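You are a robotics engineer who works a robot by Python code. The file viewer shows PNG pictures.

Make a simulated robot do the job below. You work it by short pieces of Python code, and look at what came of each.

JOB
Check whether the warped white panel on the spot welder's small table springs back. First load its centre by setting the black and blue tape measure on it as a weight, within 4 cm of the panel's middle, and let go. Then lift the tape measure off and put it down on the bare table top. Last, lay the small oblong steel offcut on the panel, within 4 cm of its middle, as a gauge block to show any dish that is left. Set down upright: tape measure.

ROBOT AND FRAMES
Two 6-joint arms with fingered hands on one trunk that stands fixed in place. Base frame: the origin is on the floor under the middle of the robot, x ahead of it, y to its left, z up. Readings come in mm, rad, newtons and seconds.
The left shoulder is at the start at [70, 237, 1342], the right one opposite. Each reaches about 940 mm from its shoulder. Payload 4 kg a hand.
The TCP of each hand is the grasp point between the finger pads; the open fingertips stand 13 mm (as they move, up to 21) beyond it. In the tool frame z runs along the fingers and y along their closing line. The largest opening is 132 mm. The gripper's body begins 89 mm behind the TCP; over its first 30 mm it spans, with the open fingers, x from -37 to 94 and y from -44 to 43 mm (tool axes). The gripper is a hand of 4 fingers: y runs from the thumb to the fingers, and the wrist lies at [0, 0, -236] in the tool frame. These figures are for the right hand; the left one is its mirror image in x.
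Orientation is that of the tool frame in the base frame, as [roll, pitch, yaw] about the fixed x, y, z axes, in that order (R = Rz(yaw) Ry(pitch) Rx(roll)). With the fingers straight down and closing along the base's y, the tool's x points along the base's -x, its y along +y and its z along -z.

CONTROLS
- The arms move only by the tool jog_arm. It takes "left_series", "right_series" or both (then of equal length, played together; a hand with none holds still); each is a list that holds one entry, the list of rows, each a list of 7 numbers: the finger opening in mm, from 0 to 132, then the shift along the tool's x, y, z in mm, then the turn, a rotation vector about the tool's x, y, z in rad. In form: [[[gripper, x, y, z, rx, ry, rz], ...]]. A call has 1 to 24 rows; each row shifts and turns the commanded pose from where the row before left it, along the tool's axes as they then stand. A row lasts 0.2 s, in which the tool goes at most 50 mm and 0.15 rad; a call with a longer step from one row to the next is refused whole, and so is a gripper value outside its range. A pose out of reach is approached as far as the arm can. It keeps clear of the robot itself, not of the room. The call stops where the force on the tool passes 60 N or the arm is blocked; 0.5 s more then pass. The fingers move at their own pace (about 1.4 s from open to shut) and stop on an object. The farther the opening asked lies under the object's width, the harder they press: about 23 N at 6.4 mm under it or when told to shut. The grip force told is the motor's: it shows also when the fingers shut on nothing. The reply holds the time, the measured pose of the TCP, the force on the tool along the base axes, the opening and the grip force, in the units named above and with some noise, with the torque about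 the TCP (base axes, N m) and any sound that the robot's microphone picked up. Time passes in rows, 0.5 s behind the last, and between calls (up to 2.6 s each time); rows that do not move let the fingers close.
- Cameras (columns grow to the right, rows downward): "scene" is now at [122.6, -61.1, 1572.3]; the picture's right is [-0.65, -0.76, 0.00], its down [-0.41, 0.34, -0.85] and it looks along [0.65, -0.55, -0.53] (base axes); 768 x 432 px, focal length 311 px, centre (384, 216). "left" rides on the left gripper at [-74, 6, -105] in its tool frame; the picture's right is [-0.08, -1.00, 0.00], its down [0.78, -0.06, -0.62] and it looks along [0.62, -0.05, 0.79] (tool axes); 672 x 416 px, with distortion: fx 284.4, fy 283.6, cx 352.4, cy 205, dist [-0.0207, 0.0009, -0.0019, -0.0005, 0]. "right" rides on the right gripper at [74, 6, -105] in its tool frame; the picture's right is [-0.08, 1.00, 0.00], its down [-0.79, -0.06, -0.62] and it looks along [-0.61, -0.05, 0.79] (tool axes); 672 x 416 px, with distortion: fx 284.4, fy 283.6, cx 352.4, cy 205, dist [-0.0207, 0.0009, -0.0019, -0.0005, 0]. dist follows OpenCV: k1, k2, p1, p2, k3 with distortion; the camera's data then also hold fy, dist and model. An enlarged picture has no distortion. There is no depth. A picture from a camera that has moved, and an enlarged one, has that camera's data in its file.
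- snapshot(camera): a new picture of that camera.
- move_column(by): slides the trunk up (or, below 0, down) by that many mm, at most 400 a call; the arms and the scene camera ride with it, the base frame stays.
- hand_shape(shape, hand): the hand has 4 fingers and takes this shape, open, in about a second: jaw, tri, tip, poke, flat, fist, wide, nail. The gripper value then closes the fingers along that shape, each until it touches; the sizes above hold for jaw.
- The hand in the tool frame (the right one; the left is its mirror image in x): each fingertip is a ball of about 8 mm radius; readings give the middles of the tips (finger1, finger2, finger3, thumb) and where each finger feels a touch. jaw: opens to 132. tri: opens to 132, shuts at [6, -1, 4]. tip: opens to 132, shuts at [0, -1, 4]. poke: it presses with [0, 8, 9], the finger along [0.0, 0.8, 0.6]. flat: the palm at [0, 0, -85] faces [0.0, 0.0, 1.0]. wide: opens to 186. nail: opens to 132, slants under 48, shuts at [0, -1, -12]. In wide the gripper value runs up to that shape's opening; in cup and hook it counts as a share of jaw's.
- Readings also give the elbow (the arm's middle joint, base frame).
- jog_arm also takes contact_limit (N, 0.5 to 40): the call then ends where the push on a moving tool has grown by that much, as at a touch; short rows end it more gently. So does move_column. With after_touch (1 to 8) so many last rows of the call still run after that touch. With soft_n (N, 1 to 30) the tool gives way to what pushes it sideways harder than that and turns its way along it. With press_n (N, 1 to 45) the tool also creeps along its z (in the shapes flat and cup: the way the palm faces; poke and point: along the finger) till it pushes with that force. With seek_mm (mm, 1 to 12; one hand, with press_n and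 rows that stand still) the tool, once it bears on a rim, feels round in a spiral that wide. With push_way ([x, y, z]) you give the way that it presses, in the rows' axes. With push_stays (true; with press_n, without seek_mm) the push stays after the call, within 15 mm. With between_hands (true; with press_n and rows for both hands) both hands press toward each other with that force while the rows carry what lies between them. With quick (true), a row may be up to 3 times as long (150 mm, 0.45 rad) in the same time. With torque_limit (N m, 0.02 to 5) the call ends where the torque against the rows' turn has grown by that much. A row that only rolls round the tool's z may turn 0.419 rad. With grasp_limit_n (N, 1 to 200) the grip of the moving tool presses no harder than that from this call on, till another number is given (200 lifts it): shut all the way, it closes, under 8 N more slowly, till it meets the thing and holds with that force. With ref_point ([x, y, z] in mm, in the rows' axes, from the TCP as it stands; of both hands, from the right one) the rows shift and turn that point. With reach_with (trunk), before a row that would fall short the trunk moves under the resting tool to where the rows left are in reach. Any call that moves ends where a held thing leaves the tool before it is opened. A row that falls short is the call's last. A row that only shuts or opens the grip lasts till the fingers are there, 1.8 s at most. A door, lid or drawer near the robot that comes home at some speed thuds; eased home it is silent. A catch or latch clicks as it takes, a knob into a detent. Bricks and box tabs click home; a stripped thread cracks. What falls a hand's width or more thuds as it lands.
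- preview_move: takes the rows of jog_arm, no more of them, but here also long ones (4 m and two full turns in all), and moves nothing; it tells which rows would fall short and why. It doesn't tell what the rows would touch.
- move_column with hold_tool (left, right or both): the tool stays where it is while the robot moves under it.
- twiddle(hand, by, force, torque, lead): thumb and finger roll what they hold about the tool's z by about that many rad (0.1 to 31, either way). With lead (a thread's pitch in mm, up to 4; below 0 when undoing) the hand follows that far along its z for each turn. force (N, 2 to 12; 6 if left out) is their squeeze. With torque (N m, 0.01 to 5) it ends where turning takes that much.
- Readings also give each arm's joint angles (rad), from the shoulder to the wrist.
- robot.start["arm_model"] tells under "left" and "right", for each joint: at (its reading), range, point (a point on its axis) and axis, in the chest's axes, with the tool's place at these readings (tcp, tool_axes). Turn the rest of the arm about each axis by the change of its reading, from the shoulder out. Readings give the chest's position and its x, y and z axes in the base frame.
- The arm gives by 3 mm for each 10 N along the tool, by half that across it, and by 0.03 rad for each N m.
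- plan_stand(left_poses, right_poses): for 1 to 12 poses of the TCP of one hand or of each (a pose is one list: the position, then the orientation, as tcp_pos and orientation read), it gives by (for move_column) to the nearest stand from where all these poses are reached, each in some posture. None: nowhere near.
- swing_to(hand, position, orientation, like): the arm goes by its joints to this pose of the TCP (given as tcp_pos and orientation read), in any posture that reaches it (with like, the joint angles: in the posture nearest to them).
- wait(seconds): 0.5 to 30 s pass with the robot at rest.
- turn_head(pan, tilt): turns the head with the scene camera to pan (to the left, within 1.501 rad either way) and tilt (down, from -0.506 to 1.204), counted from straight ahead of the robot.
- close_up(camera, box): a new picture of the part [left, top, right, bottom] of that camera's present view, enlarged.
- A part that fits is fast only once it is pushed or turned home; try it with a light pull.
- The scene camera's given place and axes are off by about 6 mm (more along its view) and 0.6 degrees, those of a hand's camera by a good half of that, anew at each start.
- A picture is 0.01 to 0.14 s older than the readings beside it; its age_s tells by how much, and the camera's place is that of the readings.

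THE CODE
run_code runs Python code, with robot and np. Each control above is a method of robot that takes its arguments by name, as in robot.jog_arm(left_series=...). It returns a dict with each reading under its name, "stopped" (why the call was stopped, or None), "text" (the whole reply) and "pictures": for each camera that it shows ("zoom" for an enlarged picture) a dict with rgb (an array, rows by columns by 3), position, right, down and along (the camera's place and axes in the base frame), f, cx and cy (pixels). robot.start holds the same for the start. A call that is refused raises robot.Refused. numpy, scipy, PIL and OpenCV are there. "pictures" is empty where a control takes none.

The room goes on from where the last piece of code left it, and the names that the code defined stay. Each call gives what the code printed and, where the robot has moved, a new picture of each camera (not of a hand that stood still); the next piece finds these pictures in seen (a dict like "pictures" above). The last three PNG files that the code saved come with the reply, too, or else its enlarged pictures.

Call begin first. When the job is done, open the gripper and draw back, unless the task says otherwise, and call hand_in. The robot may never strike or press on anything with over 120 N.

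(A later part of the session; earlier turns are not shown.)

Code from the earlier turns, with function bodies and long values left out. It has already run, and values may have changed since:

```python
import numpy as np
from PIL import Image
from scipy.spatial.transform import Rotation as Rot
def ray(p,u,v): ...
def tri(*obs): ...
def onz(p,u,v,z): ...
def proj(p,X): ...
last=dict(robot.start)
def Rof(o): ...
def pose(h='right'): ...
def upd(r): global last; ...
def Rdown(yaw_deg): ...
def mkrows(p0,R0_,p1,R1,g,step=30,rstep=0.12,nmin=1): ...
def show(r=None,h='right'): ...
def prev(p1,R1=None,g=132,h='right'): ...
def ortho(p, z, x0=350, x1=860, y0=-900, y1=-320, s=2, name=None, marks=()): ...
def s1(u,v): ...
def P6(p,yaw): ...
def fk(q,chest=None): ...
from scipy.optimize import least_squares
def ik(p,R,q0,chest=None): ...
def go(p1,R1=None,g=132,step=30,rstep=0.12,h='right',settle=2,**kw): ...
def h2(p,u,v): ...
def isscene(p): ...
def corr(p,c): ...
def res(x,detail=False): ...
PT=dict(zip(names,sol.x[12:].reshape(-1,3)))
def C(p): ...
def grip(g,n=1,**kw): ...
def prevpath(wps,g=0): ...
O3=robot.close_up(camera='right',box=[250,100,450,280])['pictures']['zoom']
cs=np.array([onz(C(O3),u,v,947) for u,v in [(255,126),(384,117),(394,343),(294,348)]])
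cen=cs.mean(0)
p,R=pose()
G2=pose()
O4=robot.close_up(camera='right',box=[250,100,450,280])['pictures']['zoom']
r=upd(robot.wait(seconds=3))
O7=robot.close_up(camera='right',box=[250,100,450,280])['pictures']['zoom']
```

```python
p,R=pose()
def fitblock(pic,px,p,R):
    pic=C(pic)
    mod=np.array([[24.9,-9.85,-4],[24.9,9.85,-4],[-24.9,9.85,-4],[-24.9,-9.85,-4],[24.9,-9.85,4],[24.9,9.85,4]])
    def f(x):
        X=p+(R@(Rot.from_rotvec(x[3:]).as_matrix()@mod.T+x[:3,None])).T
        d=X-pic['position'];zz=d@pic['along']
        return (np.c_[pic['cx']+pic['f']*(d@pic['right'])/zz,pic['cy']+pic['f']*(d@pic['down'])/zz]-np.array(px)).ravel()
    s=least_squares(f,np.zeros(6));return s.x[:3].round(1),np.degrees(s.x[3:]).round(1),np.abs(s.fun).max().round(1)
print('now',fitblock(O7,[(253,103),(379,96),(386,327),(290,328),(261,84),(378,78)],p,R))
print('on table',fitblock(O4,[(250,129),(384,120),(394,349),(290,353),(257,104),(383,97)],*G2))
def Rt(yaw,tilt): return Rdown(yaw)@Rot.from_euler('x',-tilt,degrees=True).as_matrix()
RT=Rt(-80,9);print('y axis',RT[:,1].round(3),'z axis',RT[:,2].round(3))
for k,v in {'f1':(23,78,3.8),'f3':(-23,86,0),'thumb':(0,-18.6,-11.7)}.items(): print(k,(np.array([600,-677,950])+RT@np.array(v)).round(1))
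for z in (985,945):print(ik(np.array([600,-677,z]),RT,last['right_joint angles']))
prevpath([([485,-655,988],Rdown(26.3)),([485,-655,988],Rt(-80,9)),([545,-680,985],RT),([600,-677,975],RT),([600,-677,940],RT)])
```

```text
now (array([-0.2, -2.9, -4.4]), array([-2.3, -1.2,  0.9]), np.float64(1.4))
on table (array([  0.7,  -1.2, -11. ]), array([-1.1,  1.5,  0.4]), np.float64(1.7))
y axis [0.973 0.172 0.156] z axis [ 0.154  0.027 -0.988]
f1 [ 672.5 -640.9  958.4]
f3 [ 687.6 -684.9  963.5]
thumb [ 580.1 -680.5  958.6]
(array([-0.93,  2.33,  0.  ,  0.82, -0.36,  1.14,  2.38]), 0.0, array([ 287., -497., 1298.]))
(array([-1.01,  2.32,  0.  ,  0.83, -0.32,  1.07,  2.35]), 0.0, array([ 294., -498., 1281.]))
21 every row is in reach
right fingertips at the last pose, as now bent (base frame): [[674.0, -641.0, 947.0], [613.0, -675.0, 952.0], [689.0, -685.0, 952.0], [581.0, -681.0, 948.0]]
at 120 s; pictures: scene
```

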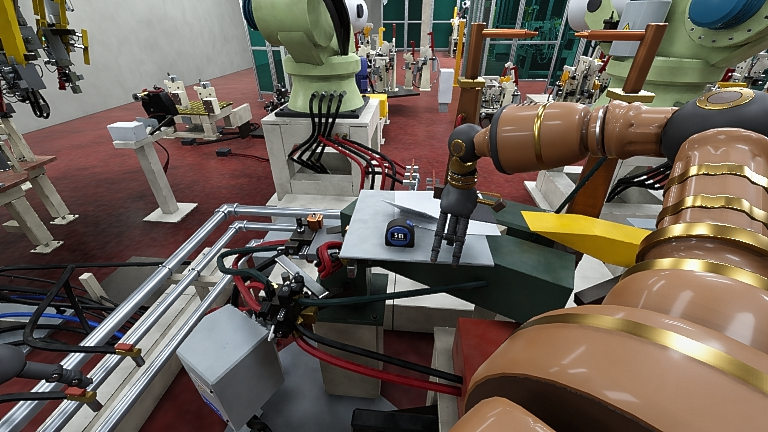

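```python
def st(r): print('   ',r['right_fingertips'],r.get('right_touch'),r.get('right_mean force'))
r=go([466,-565,985],Rt(26.3,8),g=0,step=4,rstep=0.025,settle=1);st(r)
if not r['stopped']:
    r=go([481,-661,985],Rt(26.3,8),g=0,step=6,settle=1);st(r)
if not r['stopped']:
    for yw in (-10,-45,-80):
        r=go([481,-661,985],Rt(yw,8),g=0,step=6,rstep=0.06,settle=0)
        if r['stopped']:break
r=upd(robot.wait(seconds=0.6));show(r);st(r)
O8=robot.close_up(camera='right',box=[250,100,450,280])['pictures']['zoom']
c=robot.close_up(camera='scene',box=[380,160,540,270])
```

```text
t 121.7 stopped None pos [468.6, -565.0, 985.5] ori [2.998, 0.0, -2.686] F [0.2, 0.3, -0.8] M [-0.01, 0.0, -0.02] gap 12.2 gf 6.0 j [-0.356, 2.046, 0.0, 1.532, -0.951, 1.304, 1.037] elbow [157.8, -559.6, 1321.3]
["right joints allow a turn about the tool's z of: [1.92, -4.014]"]
    [[23.1, 77.8, 3.8], [0.2, 12.7, -9.9], [-23.0, 86.4, -0.2], [-0.2, -17.4, -12.5]] [None, [-0.4, 7.8, -2.9], None, [-0.2, -11.8, -4.1]] None
t 125.4 stopped None pos [481.6, -659.4, 984.5] ori [2.998, 0.002, -2.686] F [0.5, 0.2, -0.8] M [0.0, 0.06, -0.02] gap 12.4 gf 6.1 j [-0.595, 2.114, 0.0, 1.14, -0.75, 1.342, 0.696] elbow [197.8, -544.7, 1309.9]
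["right joints allow a turn about the tool's z of: [2.269, -3.665]"]
    [[23.1, 77.8, 3.8], [-0.2, 12.8, -10.7], [-23.0, 86.4, -0.2], [-0.1, -17.9, -11.8]] [None, [0.0, 7.8, -3.3], None, [0.2, -12.4, -2.7]] None
t 127.9 stopped None pos [480.5, -661.1, 984.3] ori [2.998, -0.001, 2.978] F [-0.5, -0.6, -0.1] M [0.01, 0.01, -0.02] gap 12.4 gf 5.7 j [-0.483, 2.028, 0.0, 1.204, -0.836, 1.302, 1.349] elbow [171.1, -556.6, 1300.7]
["right joints allow a turn about the tool's z of: [1.571, -4.363]"]
t 130.5 stopped None pos [480.3, -662.3, 985.4] ori [3.0, 0.004, 2.356] F [0.2, -0.7, 0.1] M [0.01, 0.01, 0.03] gap 12.4 gf 6.0 j [-0.311, 1.913, 0.0, 1.316, -1.042, 1.281, 2.079] elbow [137.3, -572.1, 1280.4]
["right joints allow a turn about the tool's z of: [0.873, -5.061]"]
t 133.0 stopped None pos [480.3, -660.0, 985.8] ori [3.009, 0.004, 1.743] F [0.6, -0.7, -1.2] M [0.03, 0.05, 0.03] gap 12.4 gf 5.9 j [-0.188, 1.831, 0.0, 1.414, -1.244, 1.297, 2.81] elbow [117.1, -585.5, 1262.1]
["right joints allow a turn about the tool's z of: [0.175, -5.76]"]
t 133.6 stopped None pos [480.5, -659.9, 985.7] ori [3.009, 0.004, 1.743] F [-1.0, -0.7, -0.9] M [-0.02, 0.01, 0.05] gap 12.4 gf 5.9 j [-0.188, 1.831, 0.0, 1.414, -1.244, 1.297, 2.808] elbow [117.1, -585.5, 1262.1]
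    [[23.1, 77.8, 3.8], [-0.2, 12.8, -10.7], [-23.0, 86.4, -0.2], [-0.1, -17.9, -11.8]] [None, [0.4, 8.0, -2.6], None, [0.2, -12.2, -2.5]] [-0.1, 0.23, -0.61]
at 134 s; pictures: scene, right, 168_zoom.png, 169_zoom.png
```

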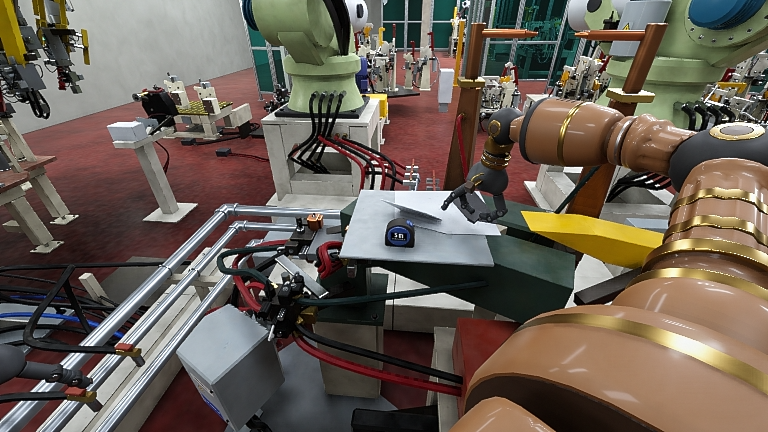

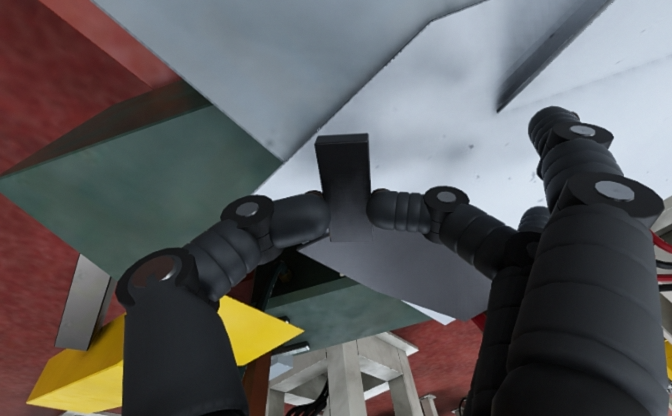

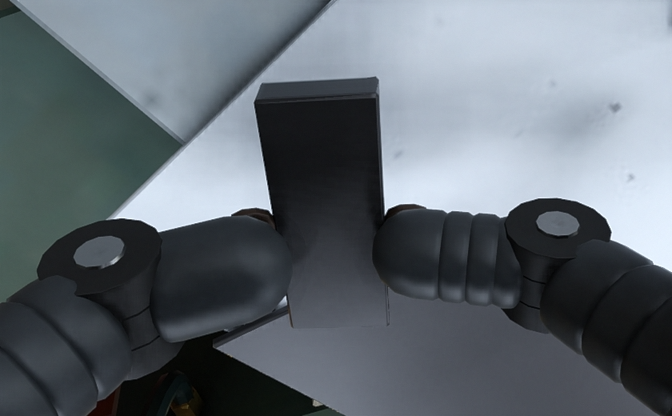

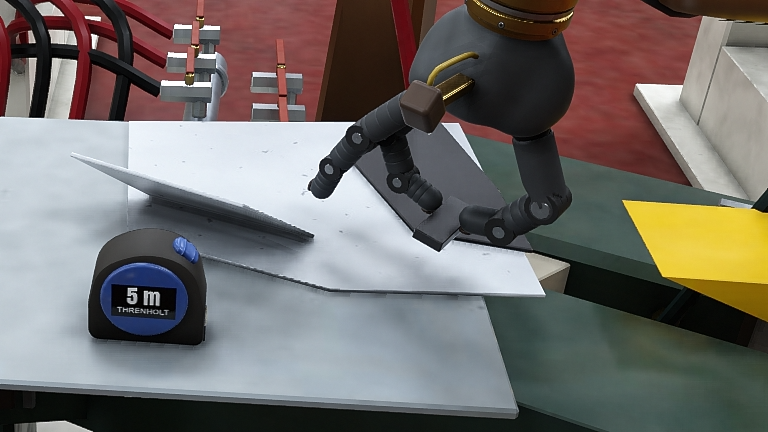

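```python
r=go([540,-676,983],Rt(-80,8),g=0,step=6,settle=0)
if not r['stopped']: r=go([602,-676,975],Rt(-80,8),g=0,step=6,settle=1)
if not r['stopped']: r=go([602.5,-676,960],Rt(-80,8),g=0,step=3,settle=3,contact_limit=2.5)
st(r)
c=robot.close_up(camera='scene',box=[390,165,510,245])
```

```text
t 136.1 stopped None pos [541.5, -676.4, 983.6] ori [3.001, 0.0, 1.741] F [0.4, -0.5, -1.1] M [-0.01, -0.03, 0.02] gap 12.4 gf 6.0 j [-0.639, 2.154, 0.0, 1.129, -0.714, 1.093, 2.545] elbow [213.0, -537.4, 1314.5]
["right joints allow a turn about the tool's z of: [0.349, -5.411]"]
t 138.9 stopped None pos [601.3, -675.2, 975.5] ori [2.999, 0.0, 1.75] F [0.9, -0.4, -0.3] M [-0.01, -0.03, 0.03] gap 12.4 gf 6.2 j [-0.965, 2.337, 0.0, 0.806, -0.344, 1.141, 2.37] elbow [294.2, -495.2, 1292.9]
["right joints allow a turn about the tool's z of: [0.524, -5.236]"]
t 140.8 stopped None pos [603.1, -677.2, 959.5] ori [3.0, -0.001, 1.741] F [0.1, -0.3, -0.4] M [0.02, -0.02, -0.03] gap 12.4 gf 6.2 j [-1.002, 2.339, 0.0, 0.798, -0.321, 1.119, 2.365] elbow [294.8, -494.9, 1284.0]
["right joints allow a turn about the tool's z of: [0.524, -5.236]"]
    [[23.1, 77.8, 3.8], [-0.2, 12.8, -10.7], [-23.0, 86.4, -0.2], [-0.1, -17.9, -11.8]] [None, [-0.3, 7.7, -3.6], None, [0.4, -11.9, -2.4]] [0.03, 0.09, -0.65]
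at 141 s; pictures: scene, right, 174_zoom.png
```

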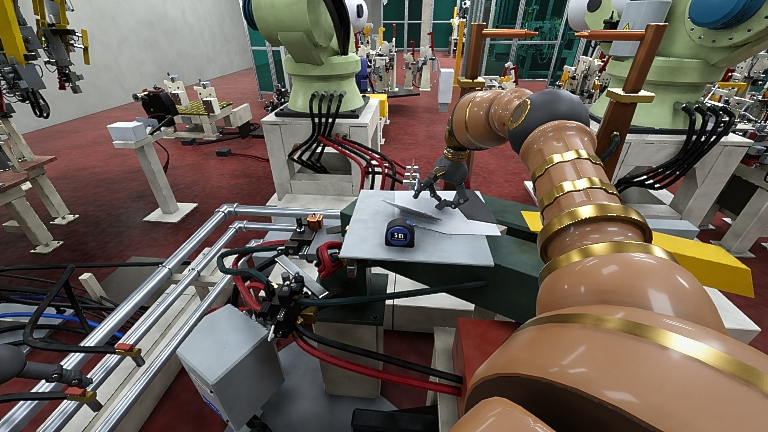

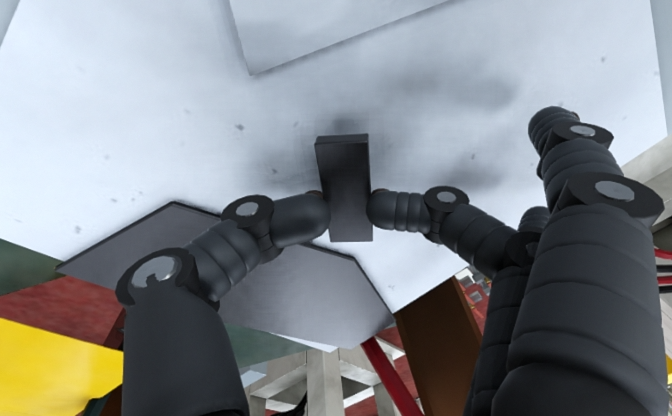

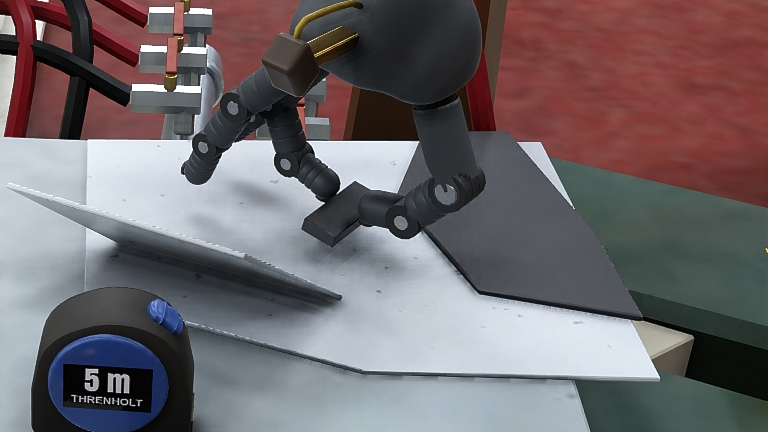

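```python
r=go([602.5,-676.5,941],Rt(-80,8),g=0,step=1.0,settle=0,contact_limit=2)
r=upd(robot.wait(seconds=0.6));show(r);st(r)
c=robot.close_up(camera='scene',box=[400,175,490,235])
O9=robot.close_up(camera='right',box=[250,100,450,280])['pictures']['zoom']
```

```text
t 144.5 stopped stopped in row 16 (right hand): the force on the tool changed by as much as was asked; the commanded pose now lies on the row's line, as far along as the tool got pos [601.8, -676.6, 946.3] ori [3.0, -0.001, 1.741] F [-0.7, -0.2, -0.2] M [0.0, 0.01, 0.03] gap 12.8 gf 5.2 j [-1.021, 2.335, 0.0, 0.806, -0.311, 1.093, 2.36] elbow [297.5, -494.6, 1278.5]
["right joints allow a turn about the tool's z of: [0.524, -5.236]", "stopped in row 16 (right hand): the force on the tool changed by as much as was asked; the commanded pose now lies on the row's line, as far along as the tool got"]
t 145.1 stopped None pos [601.9, -676.6, 946.3] ori [3.0, -0.001, 1.741] F [0.8, 0.5, -1.1] M [0.0, -0.03, 0.03] gap 12.8 gf 6.2 j [-1.021, 2.335, 0.0, 0.806, -0.311, 1.093, 2.36] elbow [297.5, -494.6, 1278.5]
    [[23.1, 77.8, 3.8], [-0.2, 12.8, -10.7], [-23.0, 86.4, -0.2], [-0.1, -17.9, -11.8]] [None, [-0.8, 8.1, -4.2], None, [1.3, -12.1, -2.9]] [0.04, 0.11, -0.43]
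at 145 s; pictures: scene, right, 178_zoom.png, 179_zoom.png
```

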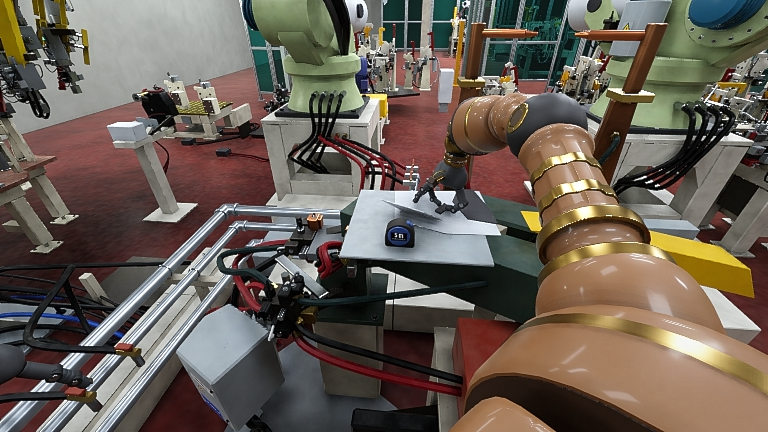

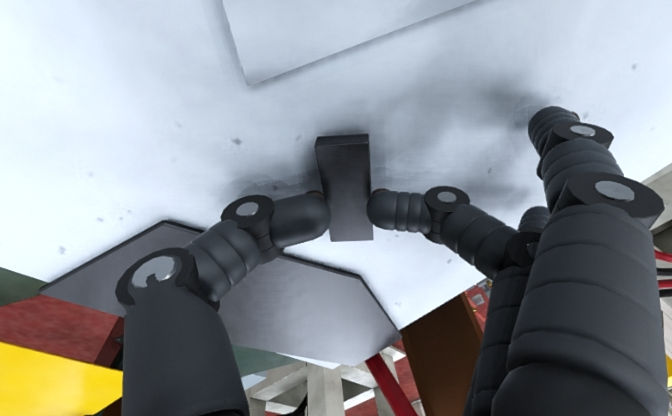

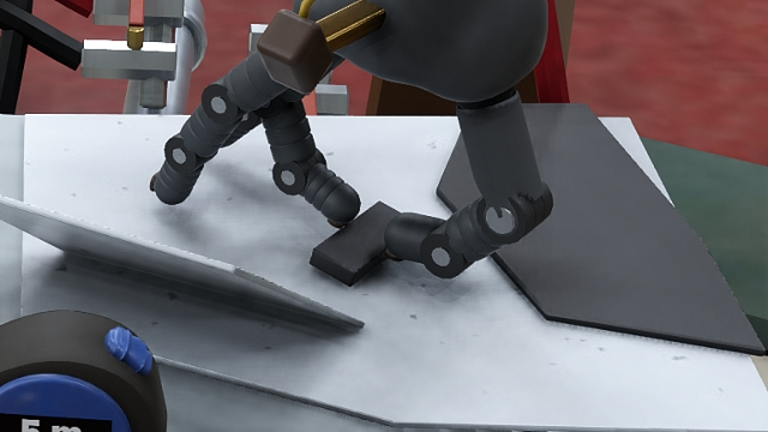

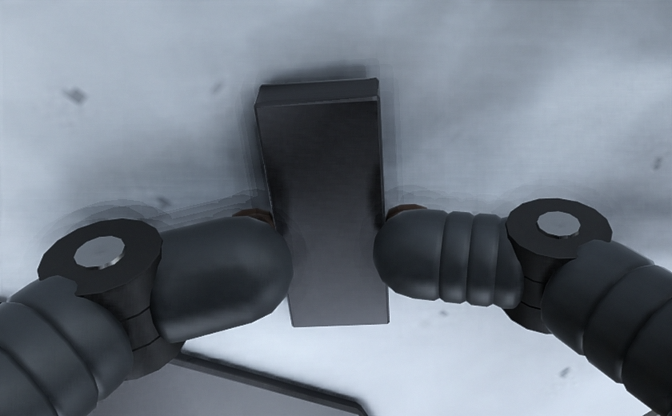

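```python
r=grip(24,1);r=grip(34,3)
c=robot.close_up(camera='scene',box=[400,175,490,235])
r=go([601,-676,985],Rt(-80,8),g=34,step=5,settle=1)
r=go([580,-665,1060],Rt(-80,8),g=34,step=12,settle=3)
F1=robot.close_up(camera='right',box=[240,20,460,190])['pictures']['zoom']
F2=robot.close_up(camera='scene',box=[340,170,510,275])['pictures']['zoom']
```

```text
t 146.5 stopped None pos [601.4, -676.1, 946.0] ori [3.0, -0.001, 1.741] F [-0.1, 0.4, -0.7] M [0.0, -0.04, -0.01] gap 24.0 gf 0.0 j [-1.018, 2.334, 0.0, 0.813, -0.314, 1.089, 2.361] elbow [298.1, -496.5, 1279.7]
['right_mean force: [0.14, 0.31, -0.06]', 'right_shape: nail', 'right_fingertips: [[23.0, 101.8, -12.3], [0.5, 19.7, -11.6], [-24.0, 101.9, -12.0], [-0.2, -22.0, -12.2]]', "right joints allow a turn about the tool's z of: [0.524, -5.236]"]
t 147.7 stopped None pos [601.4, -676.1, 946.0] ori [3.0, -0.001, 1.741] F [0.2, 0.8, -0.8] M [-0.01, 0.01, 0.0] gap 32.5 gf 0.1 j [-1.018, 2.334, 0.0, 0.813, -0.314, 1.089, 2.361] elbow [298.1, -496.5, 1279.7]
['right_mean force: [0.15, -0.42, -0.07]', 'right_shape: nail', 'right_fingertips: [[23.0, 101.8, -12.3], [-0.2, 24.7, -11.6], [-24.0, 101.9, -12.0], [0.2, -26.0, -12.0]]', "right joints allow a turn about the tool's z of: [0.524, -5.236]"]
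t 149.6 stopped None pos [601.0, -677.8, 984.2] ori [3.002, 0.002, 1.747] F [-0.1, 0.2, 0.0] M [0.0, -0.02, 0.0] gap 32.5 gf 0.0 j [-0.953, 2.34, 0.0, 0.798, -0.354, 1.161, 2.377] elbow [289.7, -494.7, 1292.8]
["right joints allow a turn about the tool's z of: [0.524, -5.236]"]
t 151.7 stopped None pos [580.9, -665.9, 1061.3] ori [3.005, 0.005, 1.747] F [-0.6, -1.3, -0.1] M [0.04, 0.03, 0.0] gap 32.5 gf 0.1 j [-0.719, 2.321, 0.0, 0.908, -0.511, 1.255, 2.466] elbow [255.9, -501.2, 1341.2]
["right joints allow a turn about the tool's z of: [0.524, -5.411]"]
at 152 s; pictures: scene, right, 183_zoom.png, 186_zoom.png, 187_zoom.png
```

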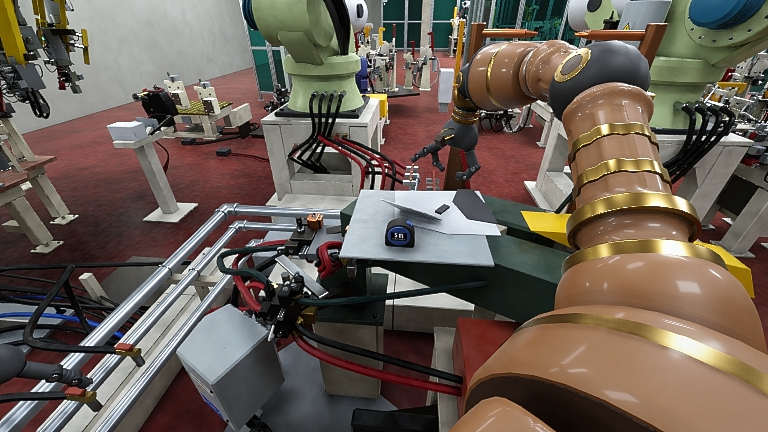

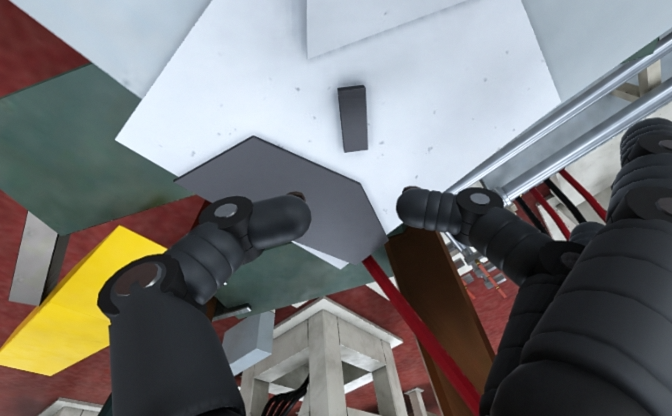

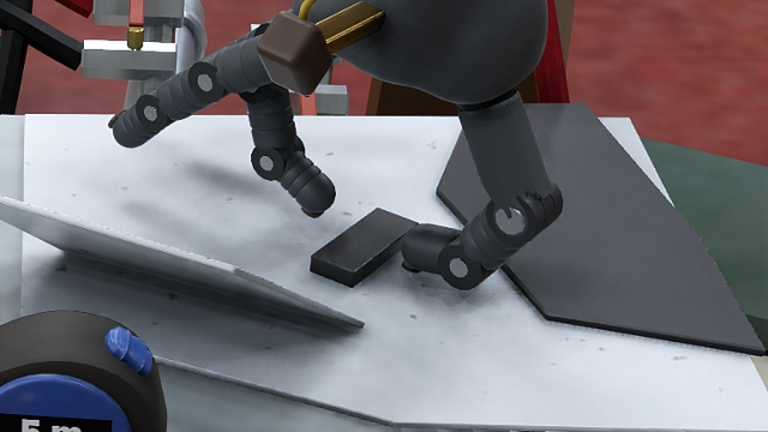

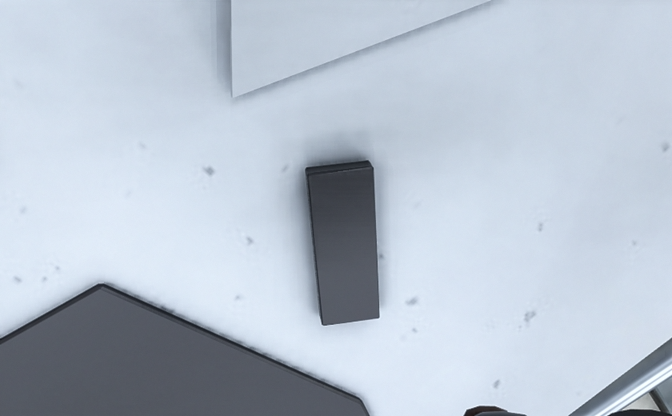

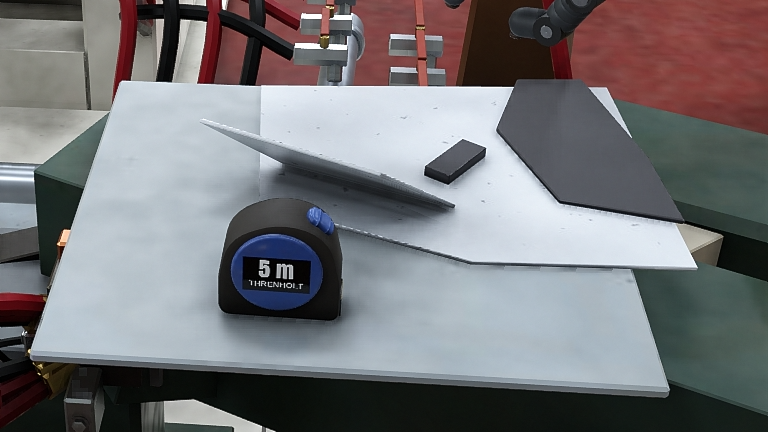

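```python
oc=np.array([onz(C(F1),u,v,950) for u,v in [(307,175),(373,168),(379,318),(323,325)]]).mean(0)
print('offcut centre',oc,'to rect middle',np.linalg.norm(oc[:2]-[599.5,-676.2]).round(1),'to centroid',np.linalg.norm(oc[:2]-[601.4,-686.2]).round(1))
r=go([540,-620,1120],Rt(-50,0),g=34,step=15,rstep=0.08,settle=0)
prev([430,-540,1190],Rdown(0),g=34)
r=go([430,-540,1190],Rdown(0),g=34,step=15,rstep=0.08,settle=2)
r=upd(robot.hand_shape(shape='jaw',hand='right'))
r=grip(132,2,grasp_limit_n=200)
r=upd(robot.wait(seconds=2))
E1=robot.close_up(camera='scene',box=[340,170,510,275])['pictures']['zoom']
E2=robot.close_up(camera='scene',box=[418,193,466,223])['pictures']['zoom']
E3=robot.snapshot(camera='right')['pictures']['right']
ortho(C(E3),944,x0=350,x1=880,y0=-900,y1=-320,s=1.7,name='o1.png',marks=[(599.5,-676.2)]+[PT[k] for k in ('A','B','C','D','E','d1','d2','d3')])
Image.fromarray(E1['rgb']).save('e1.png');Image.fromarray(E2['rgb']).save('e2.png')
```

```text
offcut centre [ 596.575 -677.625  950.   ] to rect middle 3.3 to centroid 9.8
t 153.6 stopped None pos [539.6, -617.3, 1119.5] ori [3.14, -0.005, 2.267] F [1.1, 0.2, 0.4] M [-0.01, 0.01, -0.03] gap 32.5 gf 0.1 j [-0.518, 2.365, 0.0, 1.084, -0.66, 1.424, 2.107] elbow [224.9, -487.9, 1383.8]
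["right joints allow a turn about the tool's z of: [0.873, -5.061]"]
every row is in reach
right fingertips at the last pose, as now bent (base frame): [[407.0, -440.0, 1202.0], [430.0, -517.0, 1201.0], [453.0, -440.0, 1202.0], [430.0, -568.0, 1202.0]]
t 156.3 stopped None pos [429.1, -542.6, 1190.6] ori [-3.14, 0.002, 3.139] F [1.2, -0.6, -0.3] M [-0.01, -0.02, 0.0] gap 32.5 gf 0.1 j [0.066, 2.211, 0.0, 1.6, -0.932, 1.616, 1.595] elbow [87.1, -525.7, 1394.0]
["right joints allow a turn about the tool's z of: [1.396, -4.538]"]
t 157.8 stopped None pos [429.0, -542.6, 1190.4] ori [-3.139, 0.001, -3.134] F [0.0, 0.1, 0.1] M [-0.03, 0.01, 0.01] gap 131.4 gf 0.1 j [0.065, 2.211, 0.0, 1.599, -0.93, 1.616, 1.587] elbow [87.1, -525.7, 1394.0]
['right_mean force: [-0.39, 0.13, -0.26]', 'right_shape: jaw', 'right_fingertips: [[22.7, 74.3, 5.3], [-0.1, 74.0, 4.5], [-23.0, 73.4, 5.2], [-0.1, -75.3, 2.7]]', "right joints allow a turn about the tool's z of: [1.396, -4.538]"]
at 160 s; pictures: scene, right, o1.png, e1.png, e2.png
```

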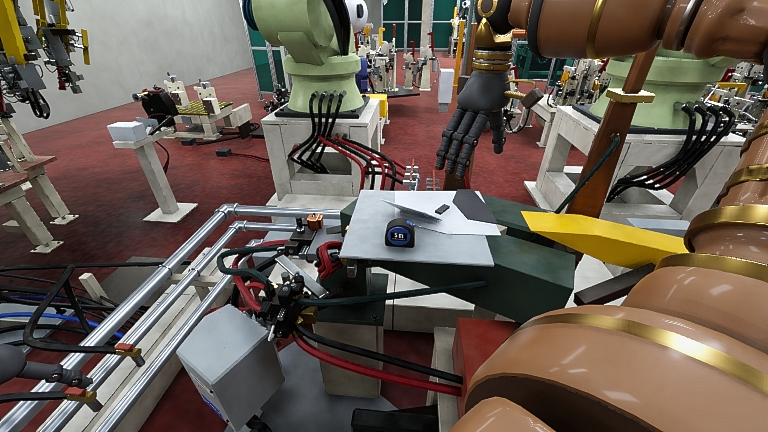

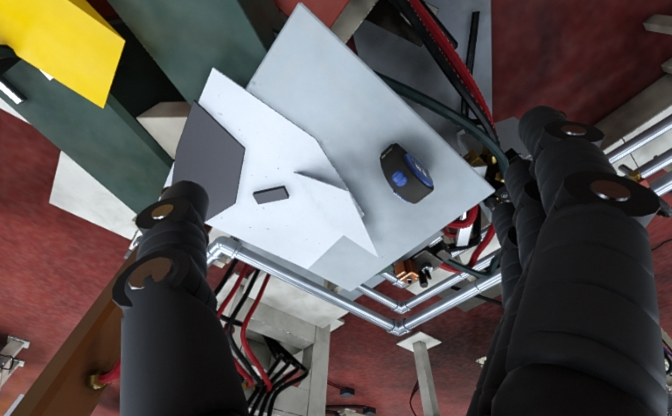

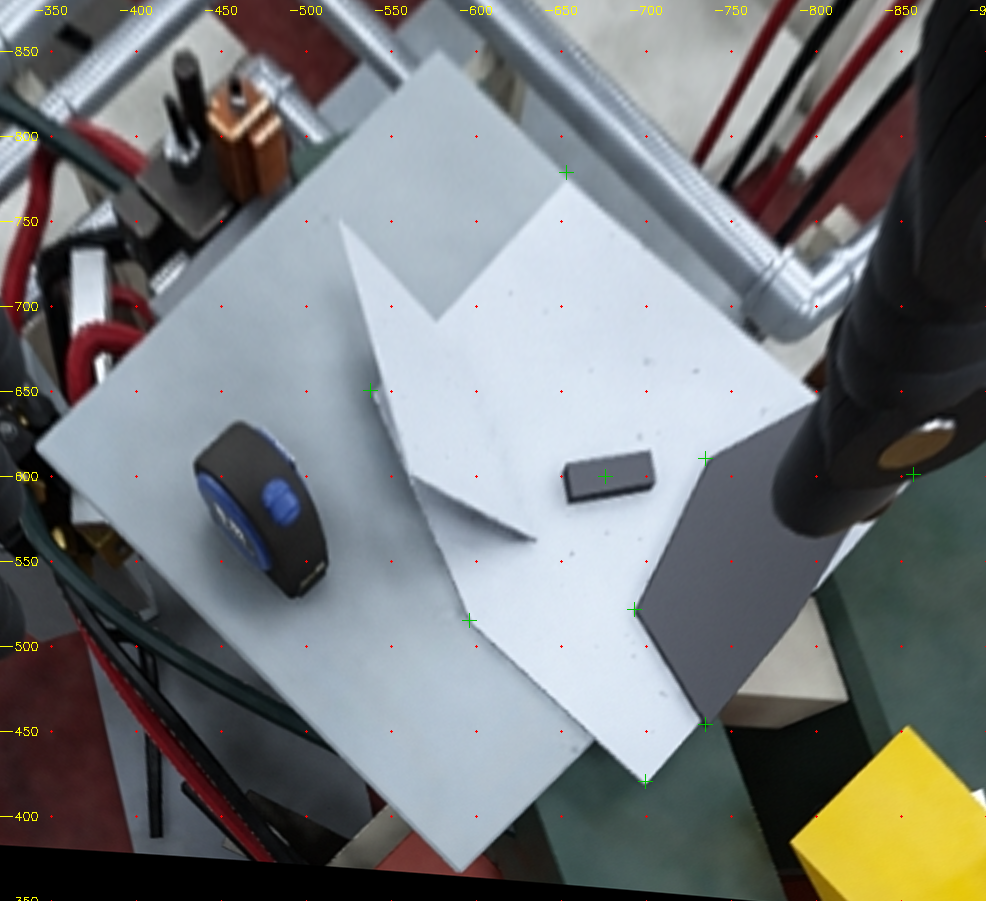

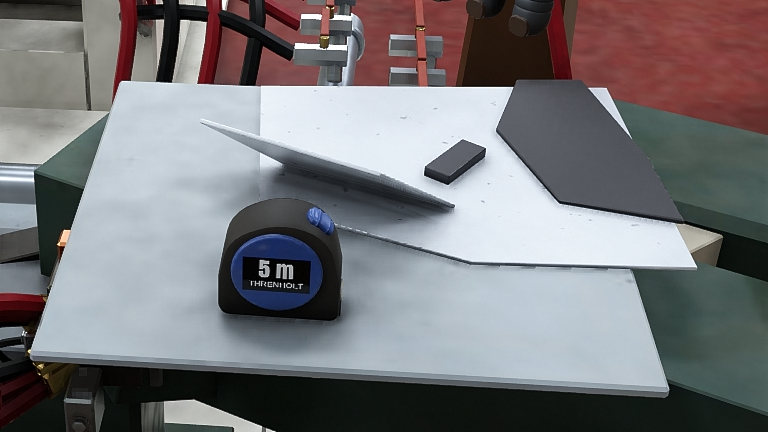

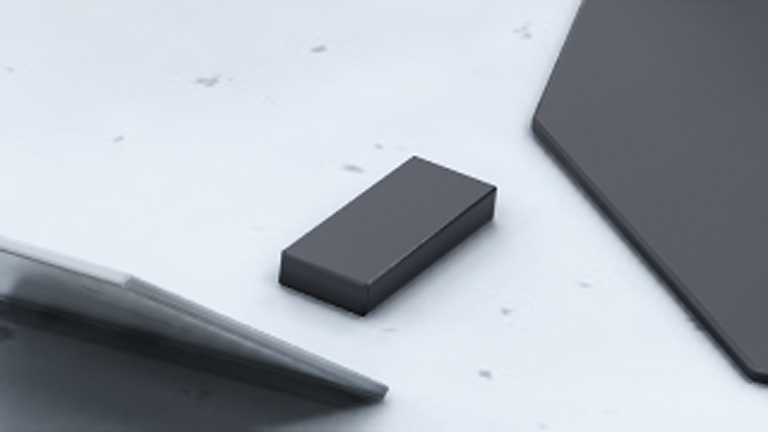

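Request:
hand_in()

```text
Handed in.
```

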